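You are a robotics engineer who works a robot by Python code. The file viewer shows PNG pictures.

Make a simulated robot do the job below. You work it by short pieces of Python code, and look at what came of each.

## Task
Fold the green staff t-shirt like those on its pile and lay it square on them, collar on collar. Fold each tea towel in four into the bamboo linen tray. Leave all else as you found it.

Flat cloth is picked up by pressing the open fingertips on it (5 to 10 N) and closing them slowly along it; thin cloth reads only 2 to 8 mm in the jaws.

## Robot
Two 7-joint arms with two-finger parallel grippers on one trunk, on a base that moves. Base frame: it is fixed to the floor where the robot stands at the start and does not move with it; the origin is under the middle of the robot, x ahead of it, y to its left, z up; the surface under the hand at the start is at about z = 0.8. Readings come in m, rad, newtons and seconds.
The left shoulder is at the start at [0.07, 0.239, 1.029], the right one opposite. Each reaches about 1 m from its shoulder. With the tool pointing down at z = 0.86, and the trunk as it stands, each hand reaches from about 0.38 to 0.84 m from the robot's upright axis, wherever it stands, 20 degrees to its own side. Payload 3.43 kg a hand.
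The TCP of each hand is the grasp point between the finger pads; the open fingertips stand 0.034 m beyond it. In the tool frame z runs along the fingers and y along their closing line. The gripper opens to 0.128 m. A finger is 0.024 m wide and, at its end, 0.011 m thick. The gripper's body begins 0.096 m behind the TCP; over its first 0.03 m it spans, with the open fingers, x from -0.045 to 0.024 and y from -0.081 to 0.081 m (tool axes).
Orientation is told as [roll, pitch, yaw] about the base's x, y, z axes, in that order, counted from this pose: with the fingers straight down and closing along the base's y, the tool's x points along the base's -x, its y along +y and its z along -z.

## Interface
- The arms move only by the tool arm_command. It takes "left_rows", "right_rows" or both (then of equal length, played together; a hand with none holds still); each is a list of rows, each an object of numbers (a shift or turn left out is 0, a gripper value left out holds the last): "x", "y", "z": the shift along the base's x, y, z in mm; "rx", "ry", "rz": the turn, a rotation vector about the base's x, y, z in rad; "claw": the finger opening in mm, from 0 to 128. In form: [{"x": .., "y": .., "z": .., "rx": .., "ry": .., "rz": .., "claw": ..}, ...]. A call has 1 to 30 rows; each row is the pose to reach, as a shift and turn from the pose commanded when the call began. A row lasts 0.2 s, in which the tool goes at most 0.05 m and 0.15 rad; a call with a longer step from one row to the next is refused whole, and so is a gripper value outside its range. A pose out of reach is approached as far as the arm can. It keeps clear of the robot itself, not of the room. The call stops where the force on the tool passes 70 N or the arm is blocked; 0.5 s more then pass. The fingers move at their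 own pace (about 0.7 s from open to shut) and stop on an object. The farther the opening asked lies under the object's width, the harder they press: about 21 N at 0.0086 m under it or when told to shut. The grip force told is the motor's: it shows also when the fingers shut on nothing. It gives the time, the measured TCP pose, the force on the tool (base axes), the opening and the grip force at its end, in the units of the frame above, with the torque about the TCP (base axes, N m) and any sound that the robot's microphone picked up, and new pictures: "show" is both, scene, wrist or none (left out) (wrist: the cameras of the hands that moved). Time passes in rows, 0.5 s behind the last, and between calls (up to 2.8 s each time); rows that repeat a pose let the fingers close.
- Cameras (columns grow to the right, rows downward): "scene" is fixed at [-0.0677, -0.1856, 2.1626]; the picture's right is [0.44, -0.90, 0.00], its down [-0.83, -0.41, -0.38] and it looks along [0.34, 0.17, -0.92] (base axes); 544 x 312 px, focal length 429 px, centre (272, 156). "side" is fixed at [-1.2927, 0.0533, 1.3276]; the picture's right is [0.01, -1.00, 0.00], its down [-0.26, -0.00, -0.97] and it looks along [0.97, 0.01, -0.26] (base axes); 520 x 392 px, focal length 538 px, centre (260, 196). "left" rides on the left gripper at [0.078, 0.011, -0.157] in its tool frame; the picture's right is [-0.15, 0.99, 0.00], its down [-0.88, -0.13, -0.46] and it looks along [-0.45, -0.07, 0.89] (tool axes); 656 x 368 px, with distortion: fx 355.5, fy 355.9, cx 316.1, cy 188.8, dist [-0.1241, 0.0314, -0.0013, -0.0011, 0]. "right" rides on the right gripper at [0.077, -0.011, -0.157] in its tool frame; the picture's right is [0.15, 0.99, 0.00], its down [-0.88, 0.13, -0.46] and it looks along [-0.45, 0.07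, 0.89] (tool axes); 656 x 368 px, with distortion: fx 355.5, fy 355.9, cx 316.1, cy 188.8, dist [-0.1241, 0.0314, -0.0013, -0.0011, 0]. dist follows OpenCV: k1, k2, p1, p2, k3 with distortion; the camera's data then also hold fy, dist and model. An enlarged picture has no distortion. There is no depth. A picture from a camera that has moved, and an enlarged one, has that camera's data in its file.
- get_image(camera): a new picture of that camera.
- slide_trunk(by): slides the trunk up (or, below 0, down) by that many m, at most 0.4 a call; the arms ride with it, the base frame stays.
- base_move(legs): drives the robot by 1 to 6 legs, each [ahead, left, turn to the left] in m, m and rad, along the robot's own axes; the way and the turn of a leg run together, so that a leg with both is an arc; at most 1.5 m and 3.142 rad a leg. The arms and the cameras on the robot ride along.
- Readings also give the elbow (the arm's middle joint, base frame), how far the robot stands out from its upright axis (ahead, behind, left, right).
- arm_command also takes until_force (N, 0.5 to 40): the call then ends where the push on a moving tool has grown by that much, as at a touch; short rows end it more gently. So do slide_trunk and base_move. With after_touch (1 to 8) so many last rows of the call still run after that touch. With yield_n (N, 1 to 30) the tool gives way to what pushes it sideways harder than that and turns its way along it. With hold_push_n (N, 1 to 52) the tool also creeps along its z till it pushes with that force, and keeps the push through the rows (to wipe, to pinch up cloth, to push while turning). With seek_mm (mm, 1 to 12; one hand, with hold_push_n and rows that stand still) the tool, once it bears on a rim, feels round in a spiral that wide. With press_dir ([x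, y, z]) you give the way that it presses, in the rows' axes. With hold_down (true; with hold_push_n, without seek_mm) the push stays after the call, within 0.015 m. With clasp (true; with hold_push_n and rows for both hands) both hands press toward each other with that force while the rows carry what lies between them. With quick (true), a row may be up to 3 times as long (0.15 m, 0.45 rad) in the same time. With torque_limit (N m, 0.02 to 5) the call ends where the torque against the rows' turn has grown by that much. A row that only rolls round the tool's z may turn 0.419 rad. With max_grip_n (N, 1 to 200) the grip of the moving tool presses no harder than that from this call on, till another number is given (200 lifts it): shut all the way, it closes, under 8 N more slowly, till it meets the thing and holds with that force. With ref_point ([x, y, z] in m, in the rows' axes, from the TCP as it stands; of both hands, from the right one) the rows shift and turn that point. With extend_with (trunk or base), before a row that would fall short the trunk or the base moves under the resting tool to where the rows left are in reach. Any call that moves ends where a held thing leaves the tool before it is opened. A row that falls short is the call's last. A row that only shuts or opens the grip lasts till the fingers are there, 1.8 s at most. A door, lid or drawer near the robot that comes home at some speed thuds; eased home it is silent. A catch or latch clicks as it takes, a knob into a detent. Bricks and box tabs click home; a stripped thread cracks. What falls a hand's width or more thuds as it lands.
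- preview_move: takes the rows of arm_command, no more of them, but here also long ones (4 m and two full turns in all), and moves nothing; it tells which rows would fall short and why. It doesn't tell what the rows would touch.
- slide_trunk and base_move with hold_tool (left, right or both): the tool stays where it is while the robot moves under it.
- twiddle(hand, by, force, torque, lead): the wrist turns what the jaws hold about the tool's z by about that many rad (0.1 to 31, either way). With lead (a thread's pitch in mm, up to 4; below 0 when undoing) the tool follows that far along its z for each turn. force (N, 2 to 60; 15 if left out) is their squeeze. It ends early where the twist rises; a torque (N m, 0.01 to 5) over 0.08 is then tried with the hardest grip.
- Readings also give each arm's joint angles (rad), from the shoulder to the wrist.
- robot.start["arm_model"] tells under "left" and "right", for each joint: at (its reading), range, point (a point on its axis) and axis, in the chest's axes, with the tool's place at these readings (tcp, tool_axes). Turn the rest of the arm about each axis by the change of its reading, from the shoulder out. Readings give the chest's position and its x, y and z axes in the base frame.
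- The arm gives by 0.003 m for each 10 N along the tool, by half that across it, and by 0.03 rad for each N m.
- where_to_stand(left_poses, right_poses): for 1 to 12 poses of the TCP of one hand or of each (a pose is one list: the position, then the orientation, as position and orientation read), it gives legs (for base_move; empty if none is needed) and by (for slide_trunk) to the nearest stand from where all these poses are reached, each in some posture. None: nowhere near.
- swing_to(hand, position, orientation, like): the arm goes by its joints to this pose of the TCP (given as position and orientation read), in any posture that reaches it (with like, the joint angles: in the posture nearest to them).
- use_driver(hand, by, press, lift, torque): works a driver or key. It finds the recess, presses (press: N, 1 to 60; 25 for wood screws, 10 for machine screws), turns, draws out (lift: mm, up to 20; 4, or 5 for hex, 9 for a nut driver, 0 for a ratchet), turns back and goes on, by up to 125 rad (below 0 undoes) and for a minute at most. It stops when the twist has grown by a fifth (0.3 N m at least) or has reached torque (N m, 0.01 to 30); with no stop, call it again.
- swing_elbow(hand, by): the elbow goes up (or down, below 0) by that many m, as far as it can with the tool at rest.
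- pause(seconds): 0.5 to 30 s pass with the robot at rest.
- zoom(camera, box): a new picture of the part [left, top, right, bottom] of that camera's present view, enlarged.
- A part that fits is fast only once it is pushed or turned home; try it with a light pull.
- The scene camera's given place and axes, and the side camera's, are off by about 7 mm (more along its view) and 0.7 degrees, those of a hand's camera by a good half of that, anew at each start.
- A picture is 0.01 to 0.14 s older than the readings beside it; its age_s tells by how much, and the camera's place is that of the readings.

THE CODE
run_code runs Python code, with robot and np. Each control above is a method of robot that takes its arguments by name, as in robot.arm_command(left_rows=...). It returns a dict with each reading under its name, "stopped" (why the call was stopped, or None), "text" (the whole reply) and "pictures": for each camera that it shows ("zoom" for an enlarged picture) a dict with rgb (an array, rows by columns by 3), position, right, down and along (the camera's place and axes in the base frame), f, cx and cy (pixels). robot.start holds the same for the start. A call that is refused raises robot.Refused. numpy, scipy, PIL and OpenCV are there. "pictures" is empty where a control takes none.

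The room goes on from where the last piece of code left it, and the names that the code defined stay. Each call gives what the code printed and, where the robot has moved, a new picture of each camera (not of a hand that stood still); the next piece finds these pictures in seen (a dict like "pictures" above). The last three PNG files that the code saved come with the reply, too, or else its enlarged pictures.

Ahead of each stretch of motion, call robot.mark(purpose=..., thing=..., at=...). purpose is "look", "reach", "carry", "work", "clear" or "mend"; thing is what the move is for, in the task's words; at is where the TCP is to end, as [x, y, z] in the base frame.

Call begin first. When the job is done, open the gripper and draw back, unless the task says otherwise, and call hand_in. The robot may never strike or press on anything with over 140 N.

Request:
begin()

```text
The code runs in /workdir/runs/start0.
time_s: 0.0
left_position: [0.3977, 0.6043, 0.9621]
left_orientation: [0.0, 0.002, 0.0]
left_ft_force: [0.0, 0.0, 0.0]
left_moment: [0.0, 0.0, 0.0]
left_finger_gap: 0.128
left_grasp_force: 0.1
left_joint angles: [0.264, 1.988, -0.197, 1.859, 1.977, -1.536, 0.185]
left_elbow: [0.057, 0.634, 1.1989]
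right_position: [0.5981, 0.0809, 0.9556]
right_orientation: [-0.002, 0.0, 0.002]
right_ft_force: [0.0, 0.0, 0.0]
right_moment: [0.0, 0.0, 0.0]
right_finger_gap: 0.128
right_grasp_force: 0.0
right_joint angles: [1.592, 0.007, -1.124, 1.377, 1.497, -2.012, 1.356]
right_elbow: [0.498, -0.213, 1.052]
trunk travel left (down, up): [-0.509, 0.431]
robot x, y, heading: [0.0019, 0.0011, -0.002]
stands out: [0.65, 0.3, 0.71, 0.31]
chest position: [0.0034, 0.0025, 1.0286]
chest axes: [[1.0, 0.0, -0.0033], [0.0, 1.0, -0.0024], [0.0033, 0.0024, 1.0]]
at 0 s; pictures: scene, right, left, side
```

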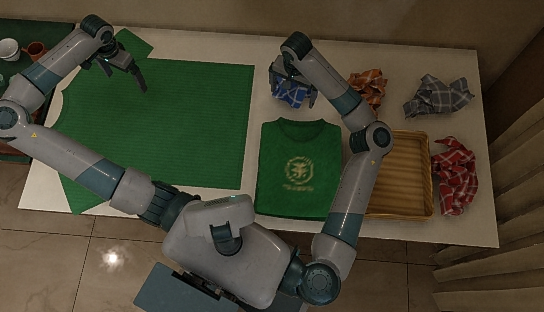

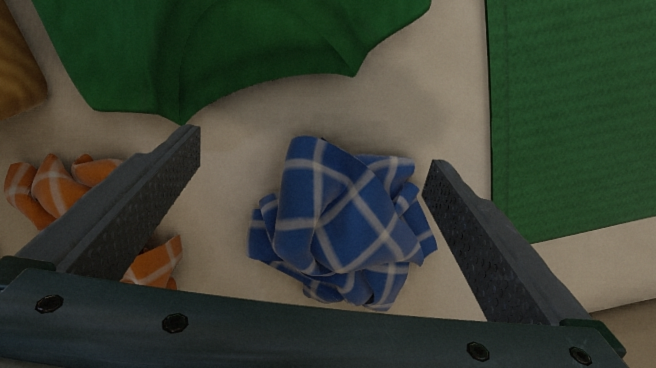

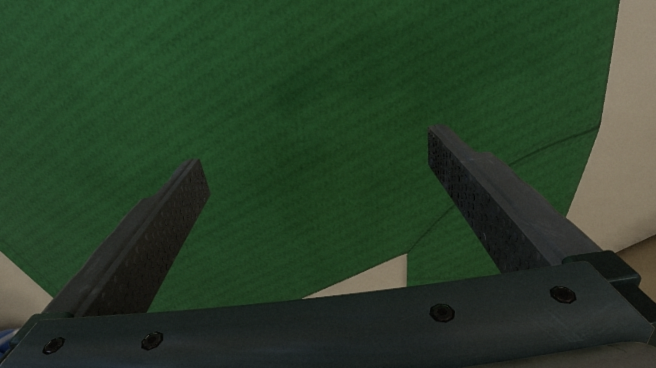

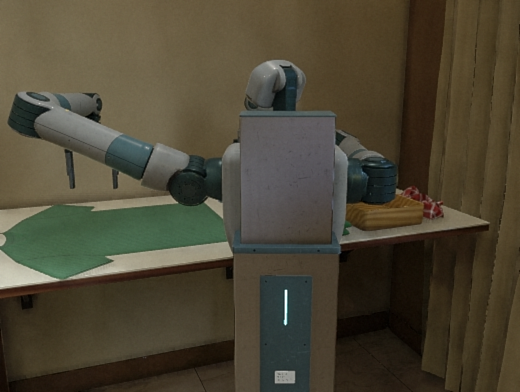

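```python
import cv2, json
from PIL import Image
print(robot.start.keys())
for k,v in robot.start['pictures'].items():
    print(k,{a:b for a,b in v.items() if a!='rgb'})
print(robot.start['arm_model'])
def save(name,rgb): Image.fromarray(np.asarray(rgb).astype(np.uint8)).save(name)
z=robot.zoom(camera='scene',box=[0,0,272,230]); Z1=z['pictures']['zoom']; save('z1.png',Z1['rgb']); print(Z1['rgb'].shape,{a:b for a,b in Z1.items() if a!='rgb'})
z=robot.zoom(camera='scene',box=[240,30,512,260]); Z2=z['pictures']['zoom']; save('z2.png',Z2['rgb'])
z=robot.zoom(camera='side',box=[0,150,260,330]); Z3=z['pictures']['zoom']; save('z3.png',Z3['rgb'])
```

```text
dict_keys(['stopped', 'text', 'time_s', 'left_position', 'left_orientation', 'left_ft_force', 'left_moment', 'left_finger_gap', 'left_grasp_force', 'left_joint angles', 'left_elbow', 'right_position', 'right_orientation', 'right_ft_force', 'right_moment', 'right_finger_gap', 'right_grasp_force', 'right_joint angles', 'right_elbow', 'trunk travel left (down, up)', 'robot x, y, heading', 'stands out', 'chest position', 'chest axes', 'pictures', 'arm_model'])
scene {'position': array([-0.0677, -0.1856,  2.1626]), 'right': array([ 0.4448, -0.8956,  0.    ]), 'down': array([-0.8274, -0.4109, -0.3828]), 'along': array([ 0.3429,  0.1703, -0.9238]), 'f': 428.6, 'cx': 272.0, 'cy': 156.0, 'age_s': 0.069}
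right {'position': array([0.5208, 0.0696, 1.1129]), 'right': array([-0.1475,  0.9891, -0.0016]), 'down': array([0.8807, 0.132 , 0.4548]), 'along': array([ 0.4501,  0.0656, -0.8905]), 'f': 355.5, 'cx': 316.1, 'cy': 188.8, 'fy': 355.9, 'dist': array([-0.1241,  0.0314, -0.0013, -0.0011,  0.    ]), 'model': 'radial', 'age_s': 0.03}
left {'position': array([0.3195, 0.6154, 1.1186]), 'right': array([ 1.463e-01,  9.893e-01, -6.000e-04]), 'down': array([ 0.8811, -0.1301,  0.4549]), 'along': array([ 0.4499, -0.067 , -0.8906]), 'f': 355.5, 'cx': 316.1, 'cy': 188.8, 'fy': 355.9, 'dist': array([-0.1241,  0.0314, -0.0013, -0.0011,  0.    ]), 'model': 'radial', 'age_s': 0.018}
side {'position': array([-1.2927,  0.0533,  1.3276]), 'right': array([ 0.0103, -0.9999,  0.    ]), 'down': array([-0.2566, -0.0026, -0.9665]), 'along': array([ 0.9665,  0.0099, -0.2566]), 'f': 538.5, 'cx': 260.0, 'cy': 196.0, 'age_s': 0.101}
{'left': {'at': [0.26302, 1.98776, -0.19722, 1.8586, 1.97763, -1.53676, 0.185], 'range': [[-1.15192, 2.96706], [-0.40143, 2.56563], [-2.56563, 2.56563], [0.03491, 2.51327], [-2.86234, 2.86234], [-2.00713, 2.00713], [-3.00197, 3.00197]], 'point': [[0.0666, 0.1608, 0.001], [0.0666, 0.2369, 0.0012], [0.0529, 0.3543, 0.0517], [0.0533, 0.6308, 0.1723], [0.165, 0.6404, 0.1822], [0.3899, 0.5984, 0.1754], [0.3902, 0.5987, 0.1204]], 'axis': [[0.0, -1.0, -0.0024], [0.9647, -0.0006, 0.2632], [0.1066, -0.9134, -0.3929], [0.047, 0.3994, -0.9156], [-0.9826, 0.1834, 0.0295], [-0.1837, -0.983, -0.006], [-0.0056, -0.0051, 1.0]], 'slides': [False, False, False, False, False, False, False], 'tcp': [0.3912, 0.5996, -0.0606], 'tool_axes': [[-1.0, -0.0003, -0.0056], [-0.0003, 1.0, 0.005], [0.0056, 0.0051, -1.0]]}, 'right': {'at': [1.59139, 0.00698, -1.12329, 1.37654, 1.49819, -2.01202, 1.35612],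 'range': [[-1.15192, 2.96706], [-0.40143, 2.56563], [-2.56563, 2.56563], [0.03491, 2.51327], [-2.86234, 2.86234], [-2.00713, 2.00713], [-3.00197, 3.00197]], 'point': [[0.0666, -0.1658, 0.0002], [0.0666, -0.2419, 0.0], [0.1951, -0.2428, 0.0031], [0.4947, -0.2156, 0.0244], [0.5471, -0.1265, 0.0689], [0.5904, 0.0755, 0.1677], [0.5907, 0.0756, 0.1127]], 'axis': [[0.0, -1.0, -0.0024], [0.0239, 0.0024, -0.9997], [0.9997, -0.0071, 0.0239], [-0.0246, -0.4349, 0.9001], [0.189, 0.8821, 0.4314], [0.9773, -0.2118, 0.005], [0.0059, 0.0036, -1.0]], 'slides': [False, False, False, False, False, False, False], 'tcp': [0.5918, 0.0763, -0.0683], 'tool_axes': [[-1.0, -0.0012, -0.0059], [-0.0012, 1.0, 0.0036], [0.0059, 0.0036, -1.0]]}}
(312, 544, 3) {'position': array([-0.0677, -0.1856,  2.1626]), 'right': array([ 0.4448, -0.8956,  0.    ]), 'down': array([-0.8274, -0.4109, -0.3828]), 'along': array([ 0.3429,  0.1703, -0.9238]), 'f': 581.4, 'cx': 369.0, 'cy': 211.6, 'age_s': 0.069}
at 0 s; pictures: z1.png, z2.png, z3.png
```

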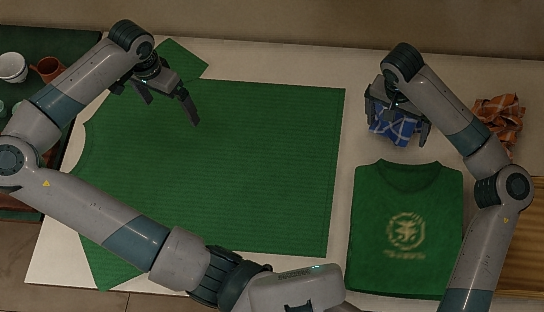

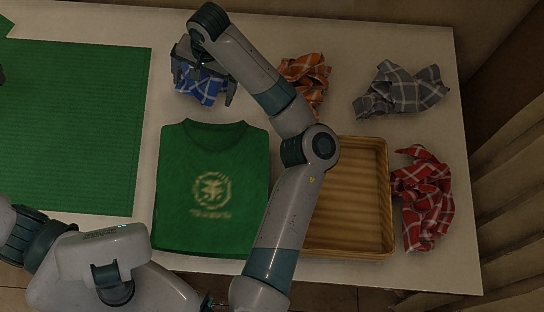

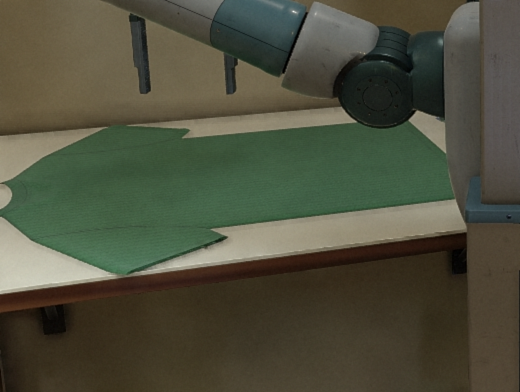

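```python
def proj(P,cam):
    P=np.atleast_2d(np.asarray(P,float)); d=P-cam['position']
    x=d@cam['right']; y=d@cam['down']; zz=d@cam['along']
    x=x/zz; y=y/zz
    if 'dist' in cam and cam['dist'] is not None:
        k1,k2,p1,p2,k3=cam['dist']; r2=x*x+y*y; q=1+k1*r2+k2*r2*r2+k3*r2**3
        x,y=x*q+2*p1*x*y+p2*(r2+2*x*x), y*q+p1*(r2+2*y*y)+2*p2*x*y
    return np.stack([cam['f']*x+cam['cx'],cam.get('fy',cam['f'])*y+cam['cy']],-1)
def ray(uv,cam):
    u,v=uv
    if 'dist' in cam and cam['dist'] is not None:
        K=np.array([[cam['f'],0,cam['cx']],[0,cam.get('fy',cam['f']),cam['cy']],[0,0,1]])
        x,y=cv2.undistortPointsIter(np.array([[[u,v]]],float),K,np.array(cam['dist']),None,None,(3,50,1e-9))[0,0]
    else: x,y=(u-cam['cx'])/cam['f'],(v-cam['cy'])/cam['f']
    return cam['along']+x*cam['right']+y*cam['down']
def back(uv,cam,z=0.8):
    d=ray(uv,cam); return cam['position']+d*(z-cam['position'][2])/d[2]
def supers(camera='scene',box=None,S=3):
    base=robot.start['pictures'][camera]; H,W=base['rgb'].shape[:2]
    if box is None: box=[0,0,W,H]
    l,t,r,b=box
    out=np.zeros(((b-t)*S,(r-l)*S,3),np.uint8)
    tw,th=W//S,H//S
    cam=dict(base); cam['f']=base['f']*S; cam['cx']=(base['cx']-l)*S; cam['cy']=(base['cy']-t)*S
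    ys=list(range(t,b,th-4)); xs=list(range(l,r,tw-4))
    for y0 in ys:
        for x0 in xs:
            x1=min(x0,W-tw); y1=min(y0,H-th)
            Z=robot.zoom(camera=camera,box=[x1,y1,x1+tw,y1+th])['pictures']['zoom']
            s=cam['f']/Z['f']
            M=np.array([[s,0,cam['cx']-s*Z['cx']+(s-1)*.5],[0,s,cam['cy']-s*Z['cy']+(s-1)*.5]])
            w=cv2.warpAffine(np.ascontiguousarray(Z['rgb']),M,(out.shape[1],out.shape[0]),flags=cv2.INTER_LINEAR)
            m=cv2.warpAffine(np.full(Z['rgb'].shape[:2],255,np.uint8),M,(out.shape[1],out.shape[0]))==255
            out[m]=w[m]
    cam['rgb']=out
    return cam
t0=robot.start['time_s']
SC=supers('scene',S=3); save('s.png',SC['rgb'])
for n,p in dict(nl=(18,209),nr=(499,247),fr=(477,49),fl=(75,28)).items(): print(n,back(p,robot.start['pictures']['scene']))
```

```text
nl [-0.09999307  0.72675862  0.8       ]
nr [ 0.47839316 -0.71606532  0.8       ]
fr [ 1.18627641 -0.4414029   0.8       ]
fl [0.58130611 1.00056579 0.8       ]
at 0 s; pictures: s.png
```

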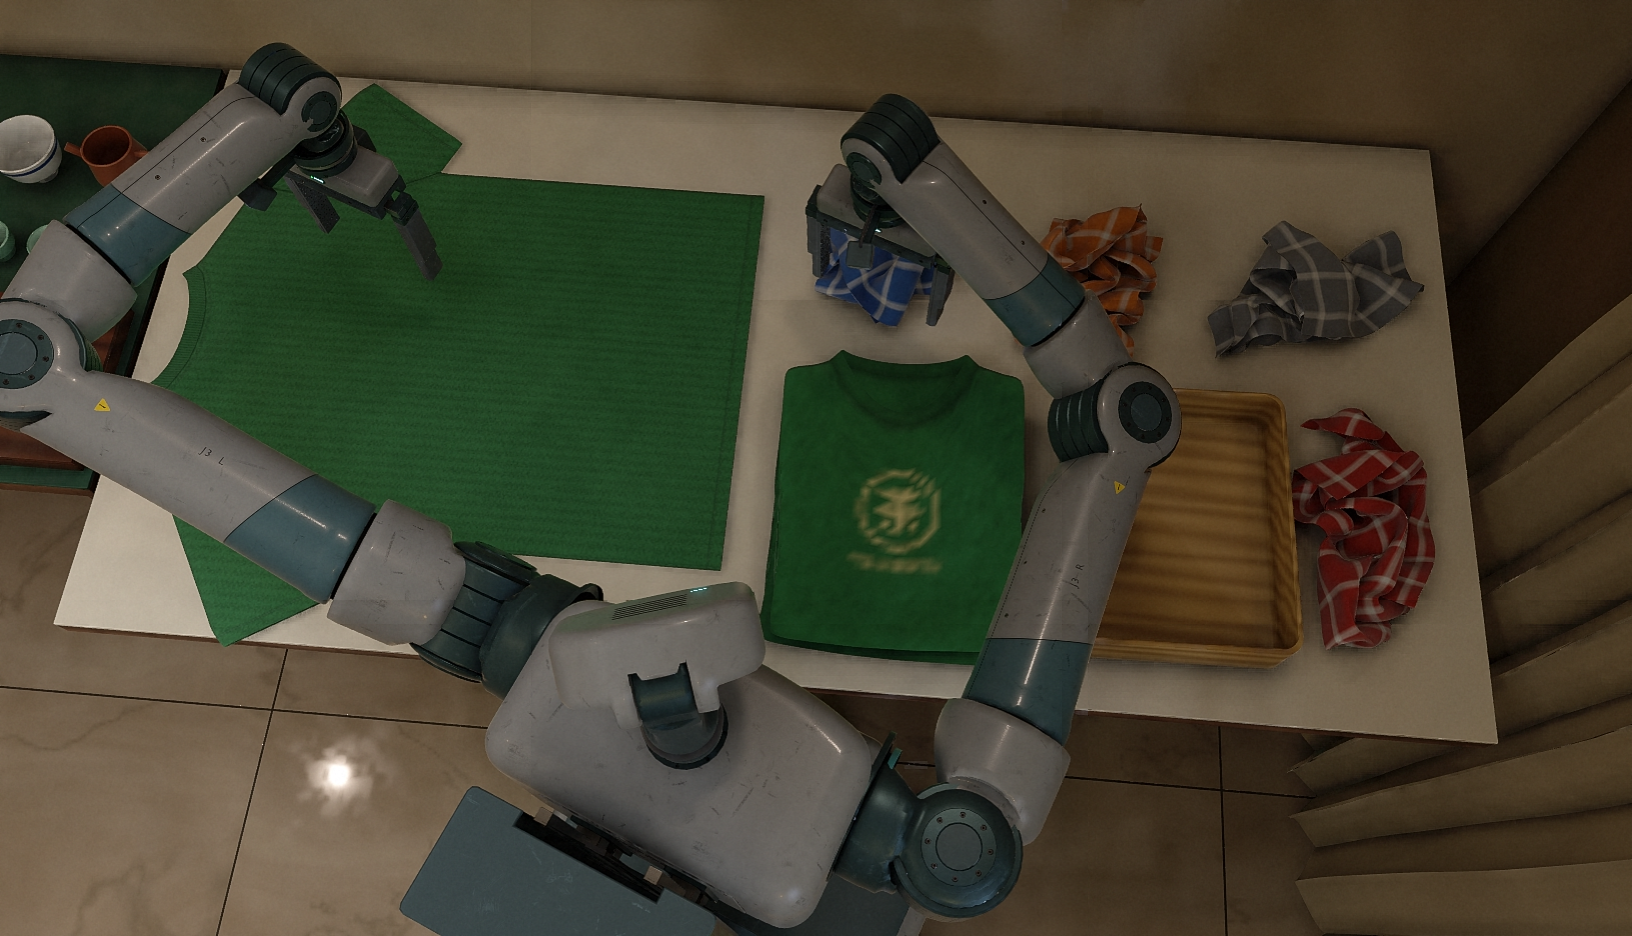

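```python
A=np.array([-0.09999,0.72676]); B=np.array([0.47839,-0.71607])
eu=(B-A)/np.linalg.norm(B-A); ev=np.array([-eu[1],eu[0]]); print(eu,ev,np.degrees(np.arctan2(ev[1],ev[0])))
O=A.copy()
TH=np.arctan2(ev[1],ev[0])
def W(u,v,z=0.8): p=O+u*eu+v*ev; return np.array([p[0],p[1],z])
def T(p): d=np.asarray(p)[:2]-O; return np.array([d@eu,d@ev]+list(np.asarray(p)[2:3]))
def top(cam,u0=-0.1,u1=1.7,v0=-0.15,v1=0.85,z=0.8,res=0.001,grid=0.1):
    us=np.arange(u0,u1,res); vs=np.arange(v1,v0,-res)
    U,V=np.meshgrid(us,vs)
    P=np.stack([O[0]+U*eu[0]+V*ev[0],O[1]+U*eu[1]+V*ev[1],np.full_like(U,z)],-1).reshape(-1,3)
    uv=proj(P,cam).reshape(U.shape+(2,)).astype(np.float32)
    d=P-cam['position']; zz=d@cam['along']; r=np.hypot(d@cam['right'],d@cam['down'])/np.maximum(zz,1e-6)
    bad=((zz<=0)|(r>1.45)).reshape(U.shape); uv[bad]=-10
    im=cv2.remap(np.ascontiguousarray(cam['rgb']),uv[...,0],uv[...,1],cv2.INTER_CUBIC)
    im=(255*(im/255.)**0.75).astype(np.uint8)
    if grid:
        ov=im.copy()
        for u in np.arange(np.ceil(u0/grid-1e-6)*grid,u1,grid):
            x=int(round((u-u0)/res)); cv2.line(ov,(x,0),(x,im.shape[0]),(255,255,0),1)
        for v in np.arange(np.ceil(v0/grid-1e-6)*grid,v1,grid):
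            y=int(round((v1-v)/res)); cv2.line(ov,(0,y),(im.shape[1],y),(255,255,0),1)
        im=cv2.addWeighted(ov,0.3,im,0.7,0)
        for u in np.arange(np.ceil(u0/grid-1e-6)*grid,u1,grid):
            x=int(round((u-u0)/res)); cv2.putText(im,'%.2f'%u,(x+2,12),cv2.FONT_HERSHEY_SIMPLEX,0.4,(255,255,0),1)
        for v in np.arange(np.ceil(v0/grid-1e-6)*grid,v1,grid):
            y=int(round((v1-v)/res)); cv2.putText(im,'%.2f'%v,(2,y-2),cv2.FONT_HERSHEY_SIMPLEX,0.4,(255,255,0),1)
    return im
save('t.png',top(SC,res=0.001))
S6=supers('scene',box=[250,55,490,230],S=6); save('s6.png',(255*(S6['rgb']/255.)**0.75))
SD=supers('side',S=3); save('sd.png',(255*(SD['rgb']/255.)**0.75))
print(T([0,0]),T(robot.start['left_position']),T(robot.start['right_position']))
```

```text
[ 0.3720827  -0.92819958] [0.92819958 0.3720827 ] 21.844119968000584
[ 0.71178288 -0.17760414] [0.29884916 0.4163904  0.9621    ] [0.85923419 0.40765352 0.9556    ]
at 0 s; pictures: t.png, s6.png, sd.png
```

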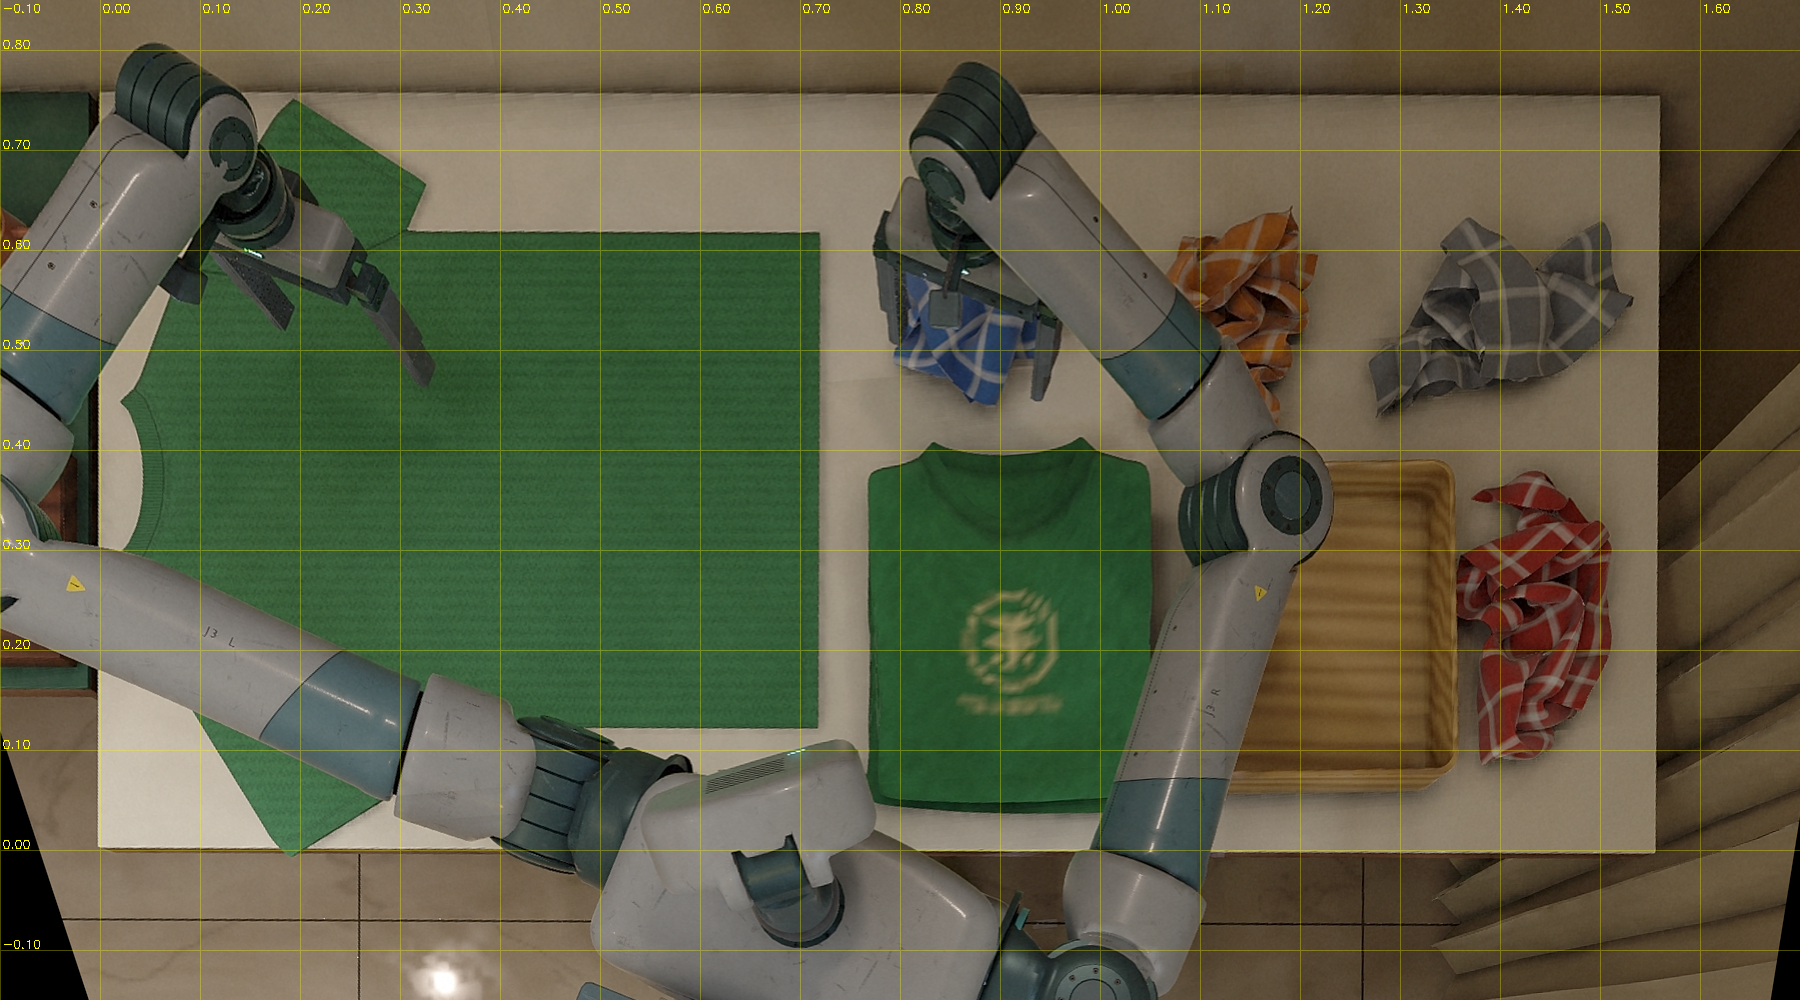

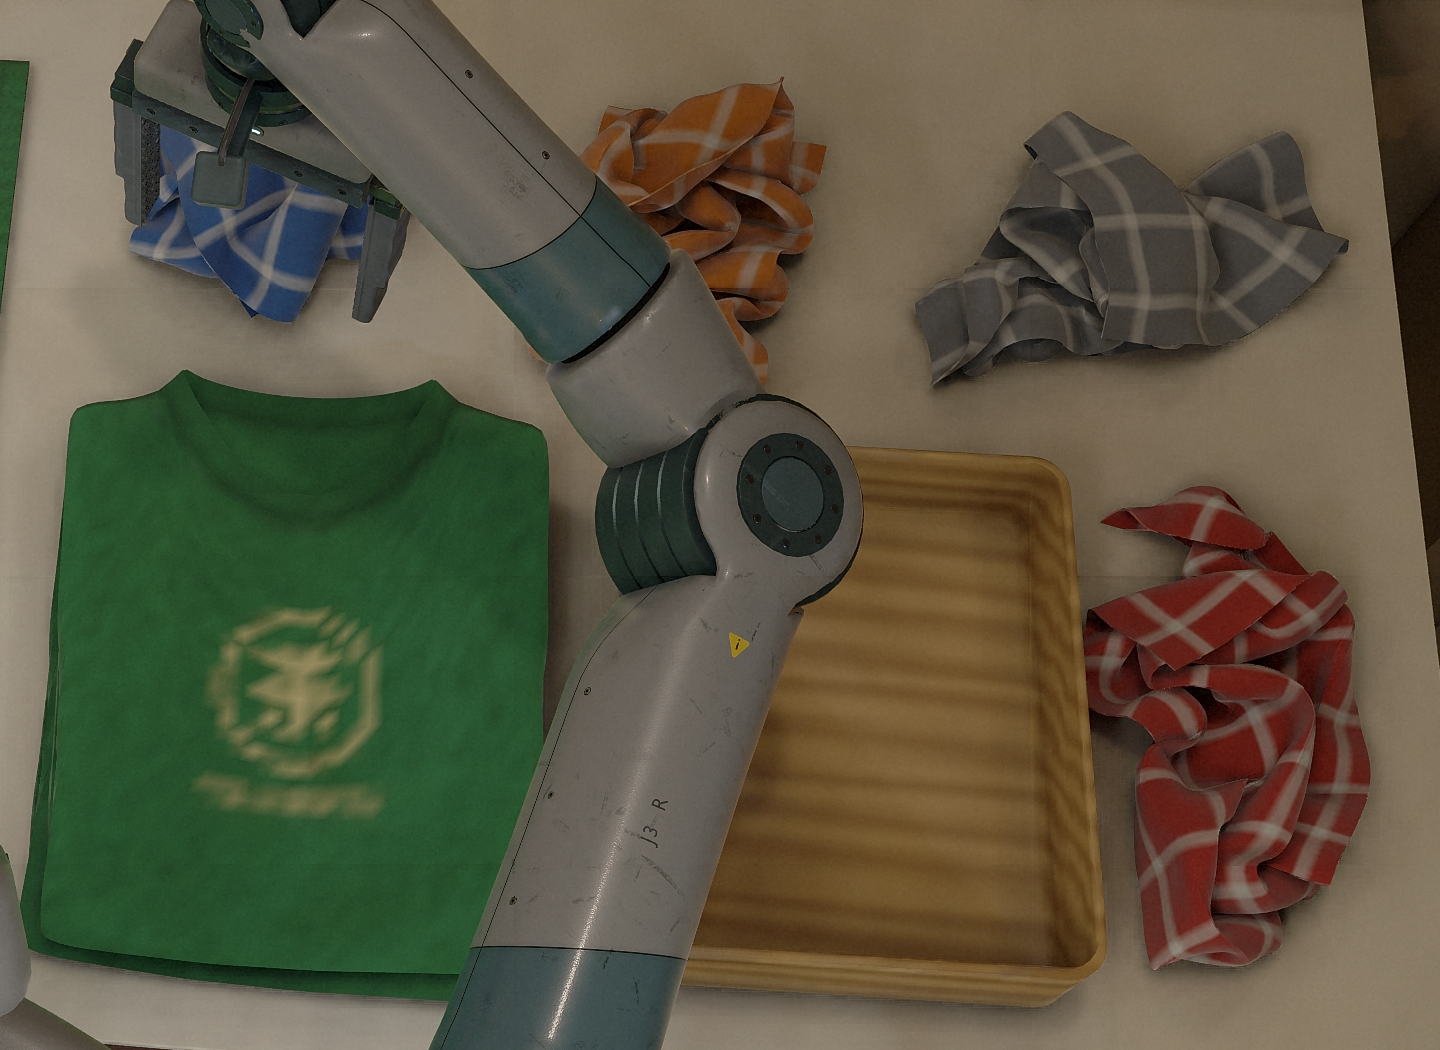

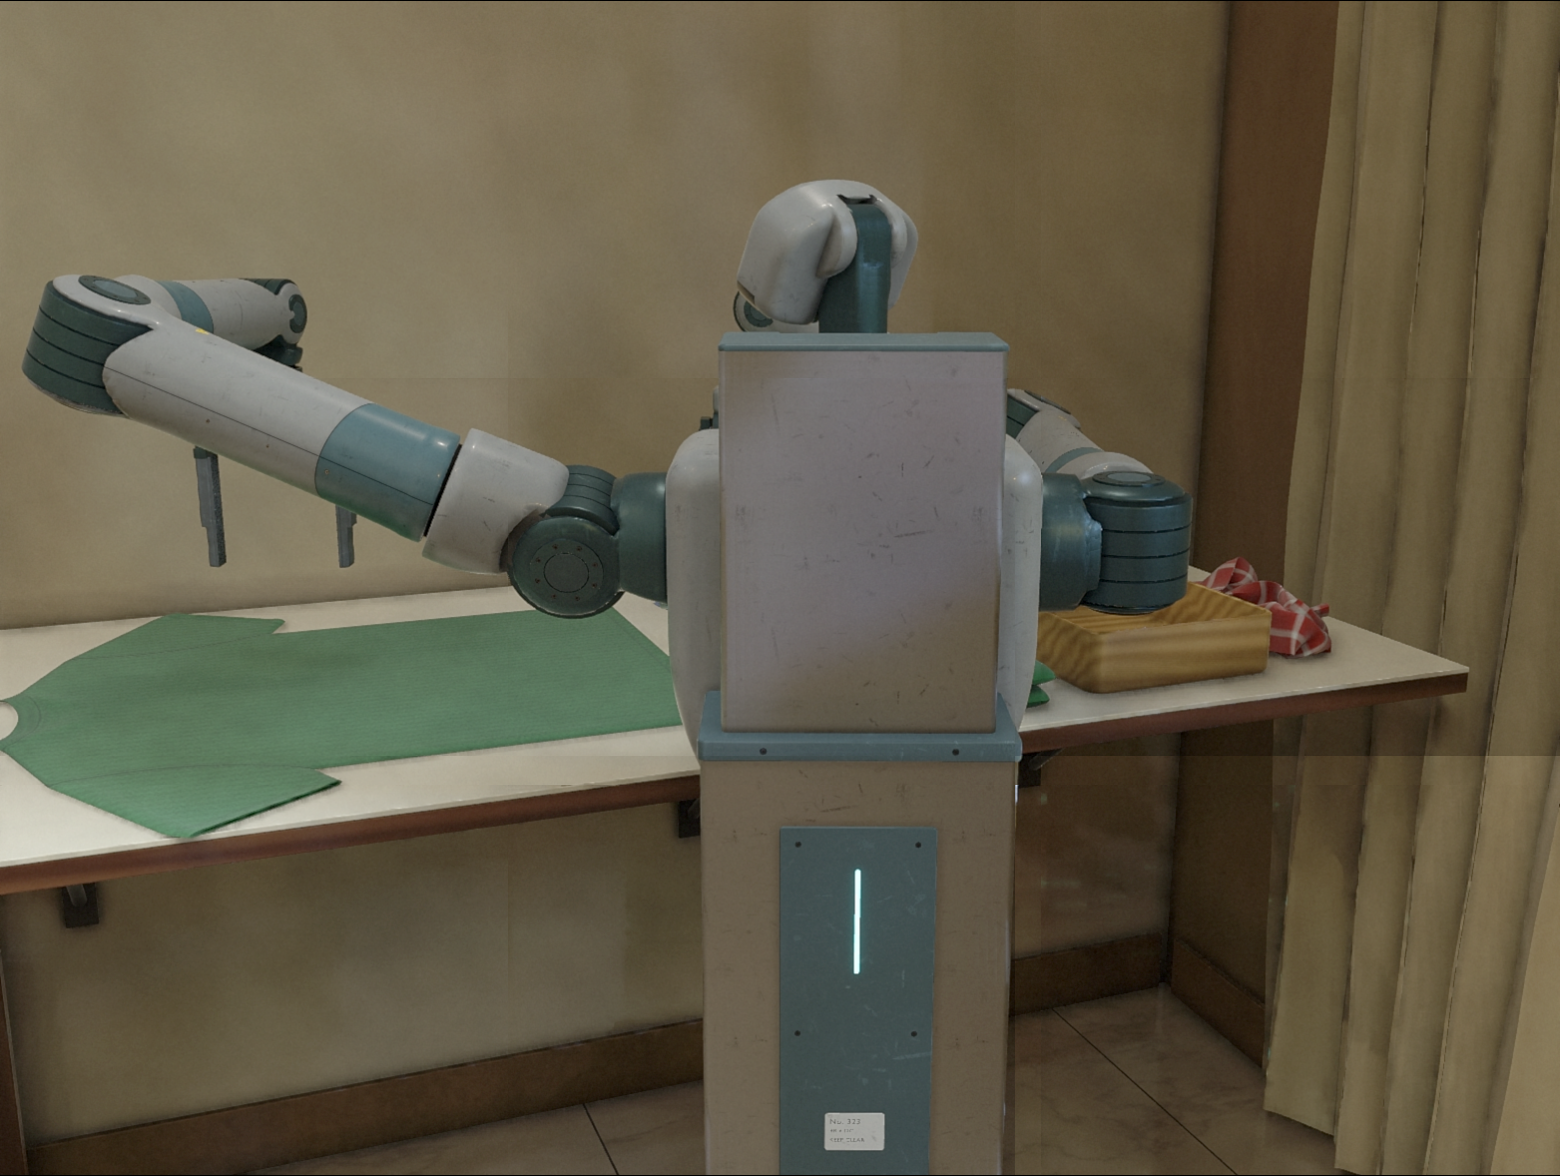

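```python
from scipy.spatial.transform import Rotation as Rot, Slerp
from scipy.optimize import least_squares
def bright(x,g=0.7): return (255*(np.asarray(x)/255.)**g).astype(np.uint8)
def zoom(camera,box): return robot.zoom(camera=camera,box=[int(b) for b in box])['pictures']['zoom']
a=zoom('side',[40,235,127,300]); b=zoom('side',[335,175,455,265])
save('a.png',np.hstack([bright(a['rgb']),bright(b['rgb'])]))
c=zoom('right',[400,0,656,144]); d=zoom('right',[200,110,520,320]); 
save('b.png',np.vstack([bright(c['rgb']),bright(d['rgb'])]))
AM=robot.start['arm_model']
def fk(hand,q):
    m=AM[hand]; R=np.eye(3); t=np.zeros(3); pts=[]
    for i in range(7):
        p=np.array(m['point'][i]); ax=np.array(m['axis'][i]); ax/=np.linalg.norm(ax)
        pts.append(R@p+t)
        Ri=Rot.from_rotvec(ax*(q[i]-m['at'][i])).as_matrix()
        t=R@(p-Ri@p)+t; R=R@Ri
    return R@np.array(m['tcp'])+t, R@np.array(m['tool_axes']).T, np.array(pts)
for h in AM:
    p=np.array(AM[h]['point']); print(h,np.linalg.norm(p[3]-p[1]),np.linalg.norm(p[5]-p[3]),np.linalg.norm(np.array(AM[h]['tcp'])-p[5]))
for n,p,z in [('chest fr',(868,740),1.12),('chest fl',(560,590),1.12),('chest bl',(487,750),1.12),('col fl',(472,787),1.2),('col bl',(400,908),1.2)]:
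    print(n,back(p,SC,z))
print(robot.preview_move(right_rows=[dict(x=300,y=0,z=-100)])['text'])
print(robot.where_to_stand(left_poses=[list(W(0.22,0.70,0.834))+[0,0,TH]],right_poses=[list(W(0.69,0.6,0.834))+[0,0,TH]])['text'])
```

```text
left 0.429661855416559 0.3381699720554739 0.2360066312627677
right 0.4296005819362911 0.3382788642525572 0.2360055084102911
chest fr [ 0.12515521 -0.13666689  1.12      ]
chest fl [0.12324055 0.15062302 1.12      ]
chest bl [-0.01842942  0.13443672  1.12      ]
col fl [-0.05010117  0.10538488  1.2       ]
col bl [-0.14448915  0.10592611  1.2       ]
right hand would fall short: row 1 (row 1: the arm is stretched; short by 0.144 m and 0.0 rad; no clear posture reaches the last pose from here; it does with the base 0.2 m ahead and 0.0 to the left; with extend_with the robot looks for a place from which the rows are in reach)
legs: [[0.075, 0.3, 0.0], [0.0, 0.0, 0.262]]
by: 0.0
at 0 s; pictures: scene, side, a.png, b.png
```

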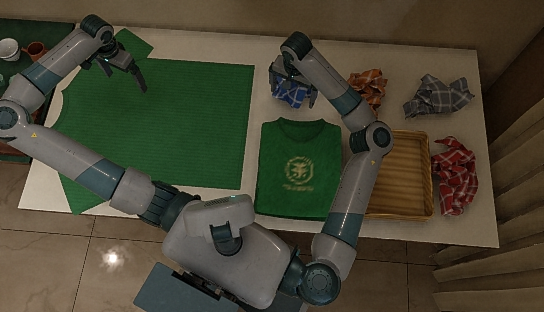

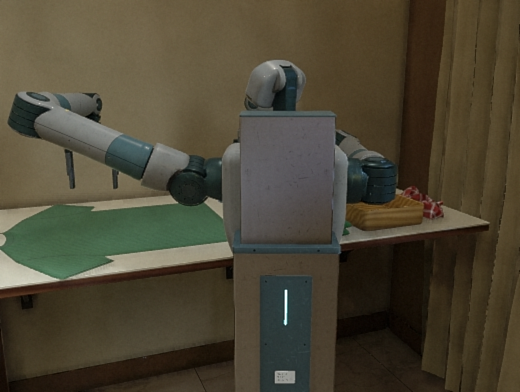

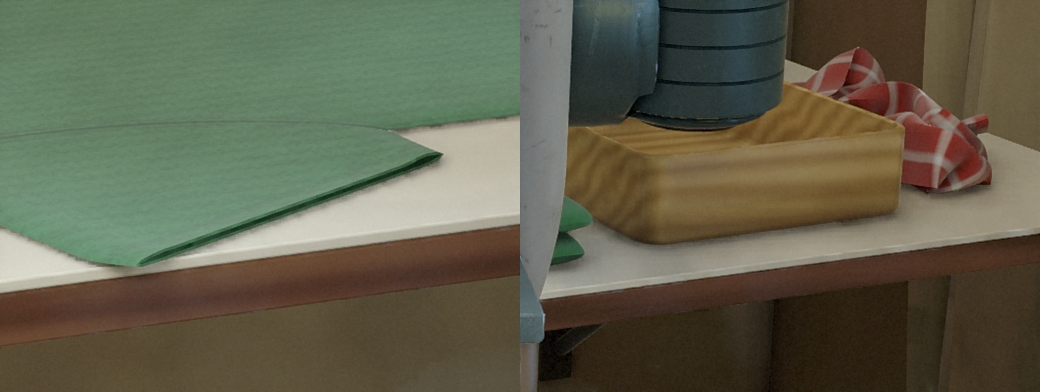

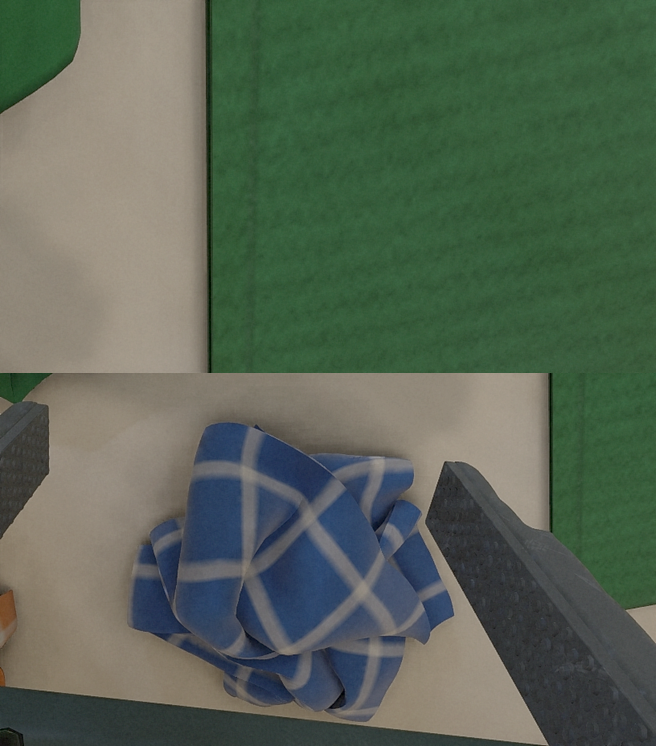

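```python
R0=np.diag([-1.,1,-1])
def Rof(o): return Rot.from_euler('xyz',o).as_matrix()@R0
def ori(R): return Rot.from_matrix(R@R0).as_euler('xyz')
ST=dict(robot.start)
P=robot.start['pictures']
save('a.png',np.hstack([top(P['right'],0.55,1.2,0.2,0.8),top(SC,0.55,1.2,0.2,0.8)]))
save('b.png',np.hstack([top(P['left'],0.0,0.7,0.1,0.8),top(SC,0.0,0.7,0.1,0.8)]))
def tips(st,h):
    R=Rof(st[h+'_orientation']); p=np.array(st[h+'_position']); g=st[h+'_finger_gap']/2
    return np.array([p+R@np.array([x,s*(g+t),0.034]) for s in(-1,1) for x,t in[(-.012,0),(.012,0),(.012,.011),(-.012,.011)]])
def draw_tips(cam,st,h):
    im=bright(cam['rgb']).copy()
    uv=proj(tips(st,h),cam)-0.5
    for k in (0,4): cv2.polylines(im,[np.round(uv[k:k+4]*16).astype(np.int32)],True,(255,0,0),1,cv2.LINE_AA,4)
    return im
ims=[]
for h,cam in [('left','scene'),('right','scene'),('left','side')]:
    c=proj(tips(ST,h),P[cam]).mean(0); w=45; hh=26 if cam=='scene' else 34
    Z=zoom(cam,[c[0]-w,c[1]-hh,c[0]+w,c[1]+hh]); ims.append(cv2.resize(draw_tips(Z,ST,h),None,fx=1,fy=1))
for h in('left','right'): ims.append(draw_tips(P[h],ST,h))
def mosaic(ims,n):
    H=max(i.shape[0] for i in ims); Wd=max(i.shape[1] for i in ims); r=(len(ims)+n-1)//n
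    o=np.zeros((r*H,n*Wd,3),np.uint8)
    for k,i in enumerate(ims): o[(k//n)*H:(k//n)*H+i.shape[0],(k%n)*Wd:(k%n)*Wd+i.shape[1]]=i
    return o
save('c.png',mosaic(ims,3))
```

```text
at 0 s; pictures: a.png, b.png, c.png
```

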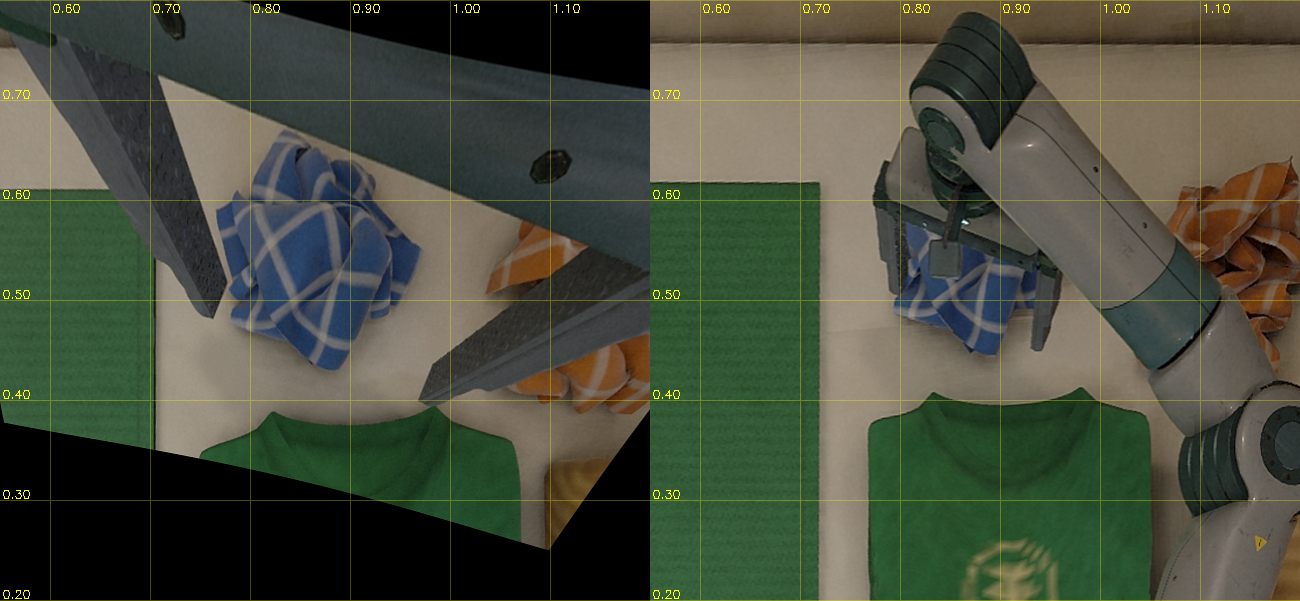

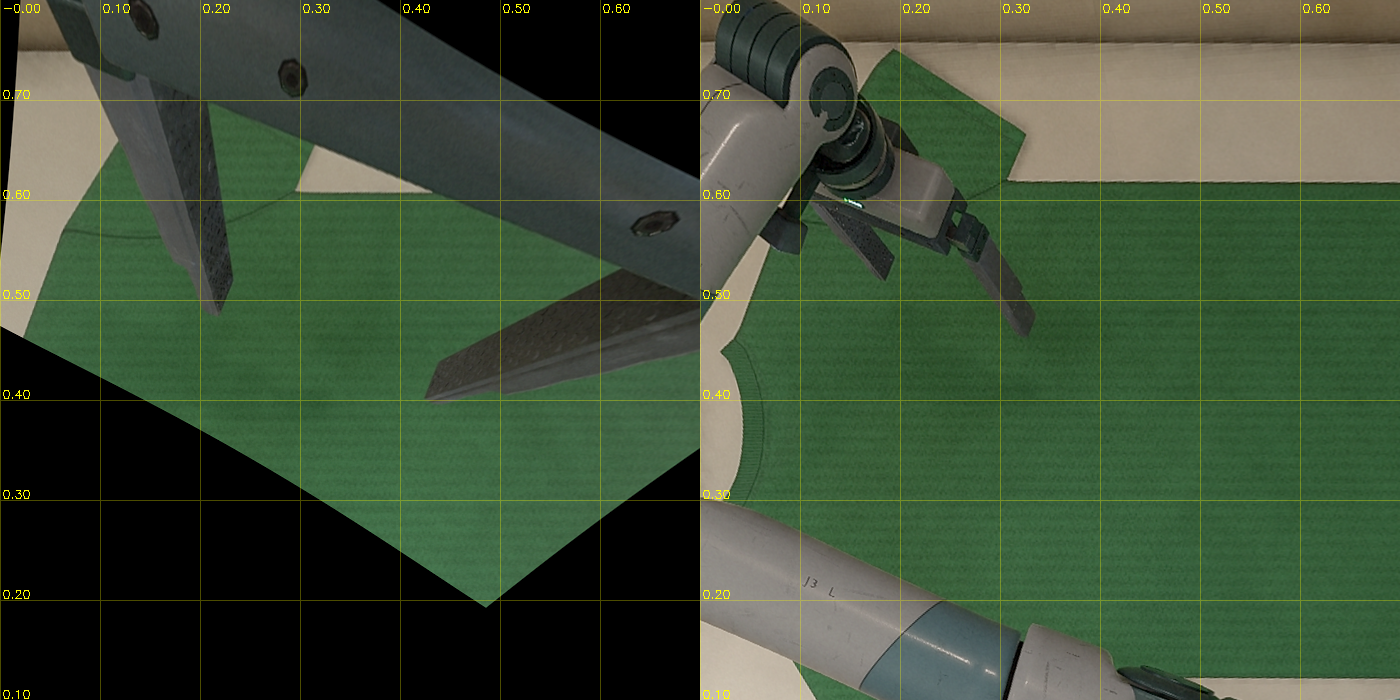

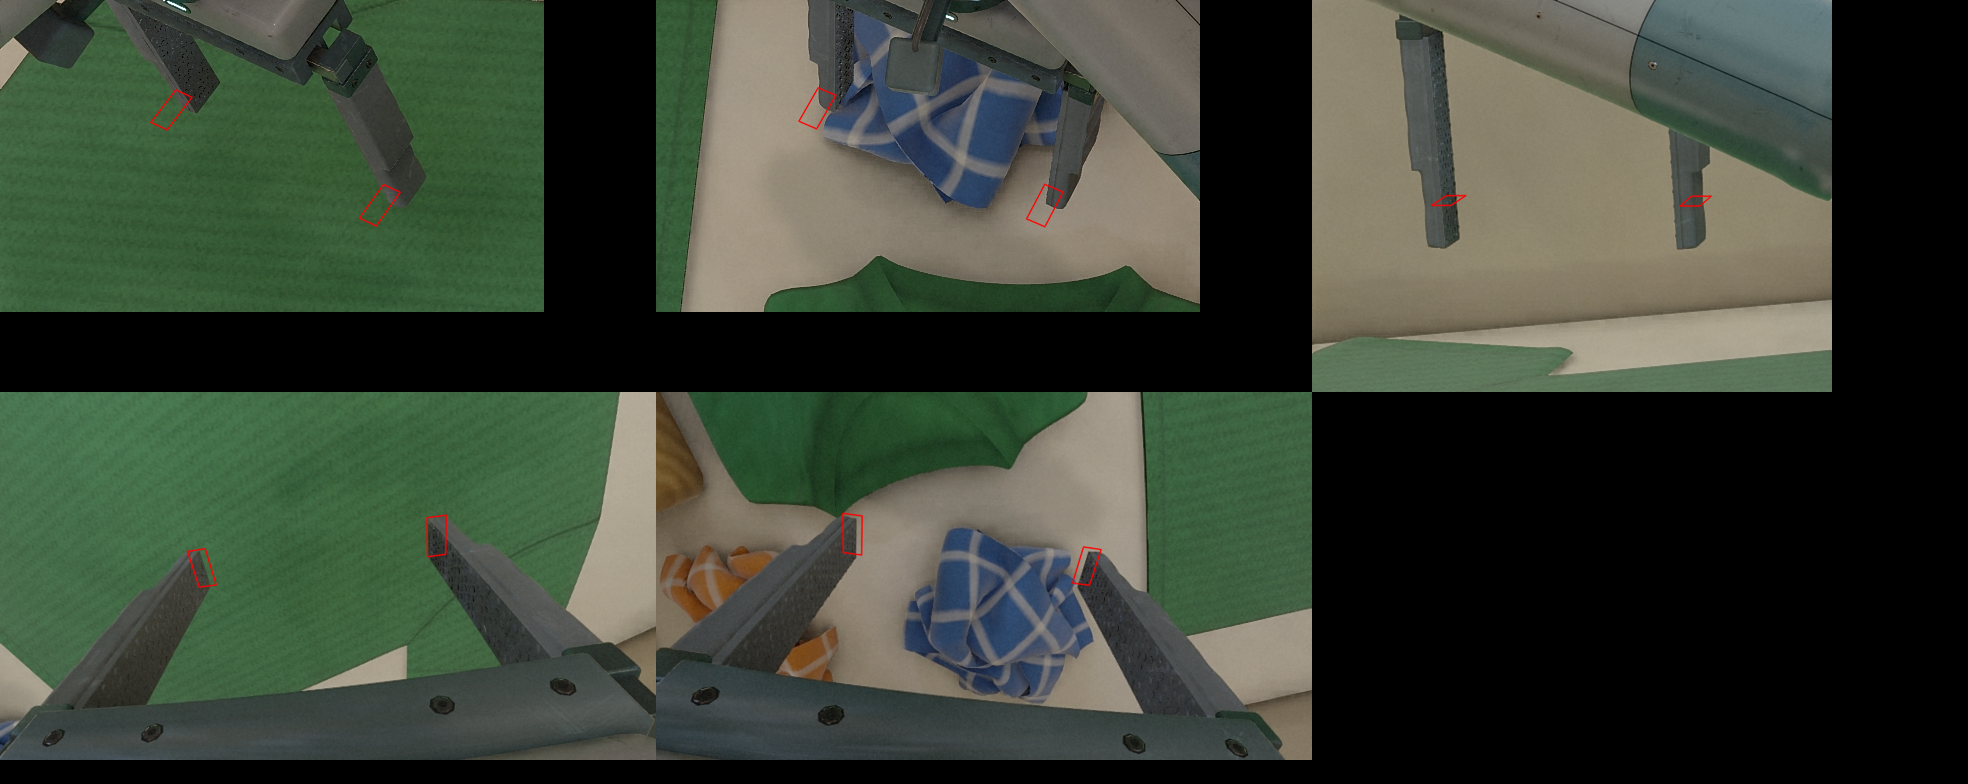

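```python
CORR={'scene':np.zeros(6),'side':np.zeros(6)}
def fix(cam,name,x=None):
    if name not in CORR: return cam
    x=CORR[name] if x is None else x
    c=dict(cam); R=Rot.from_rotvec(x[:3]).as_matrix()
    for k in('right','down','along'): c[k]=R@cam[k]
    c['position']=cam['position']+x[3:]; return c
OBS={'scene':[],'side':[]}
for h,off in [('left',(28.5,-17.5)),('right',(20,-17))]:
    for k in (0,4):
        p=tips(ST,h)[k:k+4].mean(0); OBS['scene'].append((p,proj(p,P['scene'])[0]+np.array(off)/6.04,0.25))
OBS['scene'].append((W(0.296,0.608,0.803),proj(W(0.308,0.620,0.803),P['scene'])[0],1.0))
OBS['scene'].append((W(0.706,0.61,0.803),proj(W(0.718,0.618,0.803),P['scene'])[0],1.0))
for k in (0,4):
    p=tips(ST,'left')[k:k+4].mean(0); OBS['side'].append((p,proj(p,P['side'])[0]+np.array([-5,44])/5.78,0.3))
def calib(name):
    def res(x):
        c=fix(P[name],name,x)
        return np.concatenate([(proj(p,c)[0]-uv)/s for p,uv,s in OBS[name]]+[x[:3]/0.008,x[3:]/0.006])
    r=least_squares(res,np.zeros(6)); CORR[name]=r.x; print(name,r.x.round(4),r.fun.round(1))
calib('scene')
sc=fix(SC,'scene')
# shared table points for the side camera
pts={'sleeve_near_tip':((226,645),None),'nr':((1497,743),(1468,668)),'nl':((54,625),None),'fr':((1430,150),None),'hem_far':((764,196),(608,606)),'hem_near':((720,570),None),'armpit_far':((441,173),(275,633)),'sleeve_far_tip':((375,84),None),'sleeve_far_low':((462,144),(286,619)),'collar_far':((183,273),None),'collar_near':((152,383),None)}
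for n,(a,b) in pts.items():
    p=back(a,sc,0.8); print(n,T(p).round(4))
    if b: OBS['side'].append((p,np.array(b)/3,1.5))
calib('side')
for n,a in dict(pile_fl=(785,372),pile_fr=(1023,380),pile_nl=(765,638),col_l=(842,350),col_r=(968,355),pile_n=(900,652)).items(): print(n,T(back(a,sc,0.84)).round(4))
for n,a in dict(tray_fr=(1286,395),tray_nr=(1302,652),tray_n=(1150,648)).items(): print(n,T(back(a,sc,0.865)).round(4))
save('t.png',top(sc,-0.05,1.6,-0.1,0.8))
```

```text
scene [ 0.0028  0.0062  0.0044 -0.0072 -0.0015  0.0063] [-1.1 -0.1  0.2  0.3 -0.1  0.   0.8  0.2  0.6 -0.2  0.2 -1.   0.3  0.8
  0.6 -1.2 -0.3  1. ]
sleeve_near_tip [ 0.1789 -0.0197  0.8   ]
nr [ 1.5456 -0.0125  0.8   ]
nl [-0.0158 -0.0133  0.8   ]
fr [1.5474 0.7421 0.8   ]
hem_far [0.7069 0.6046 0.8   ]
hem_near [0.707  0.1099 0.8   ]
armpit_far [0.2939 0.606  0.8   ]
sleeve_far_tip [0.1802 0.7367 0.8   ]
sleeve_far_low [0.3122 0.6521 0.8   ]
collar_far [0.0055 0.4356 0.8   ]
collar_near [0.0093 0.2851 0.8   ]
side [-0.0019 -0.0119 -0.0008 -0.0004 -0.0009  0.005 ] [ 0.  -0.   0.1 -0.3  0.4 -0.3 -0.5 -0.4 -0.5  0.4 -0.2  1.1 -0.2 -1.5
 -0.1 -0.1 -0.2  0.8]
pile_fl [0.7593 0.3409 0.84  ]
pile_fr [1.0326 0.353  0.84  ]
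pile_nl [0.7674 0.0264 0.84  ]
col_l [0.8226 0.3746 0.84  ]
col_r [0.9684 0.38   0.84  ]
pile_n [0.9108 0.0231 0.84  ]
tray_fr [1.3228 0.3456 0.865 ]
tray_nr [1.3235 0.051  0.865 ]
tray_n [1.1673 0.0423 0.865 ]
at 0 s; pictures: t.png
```

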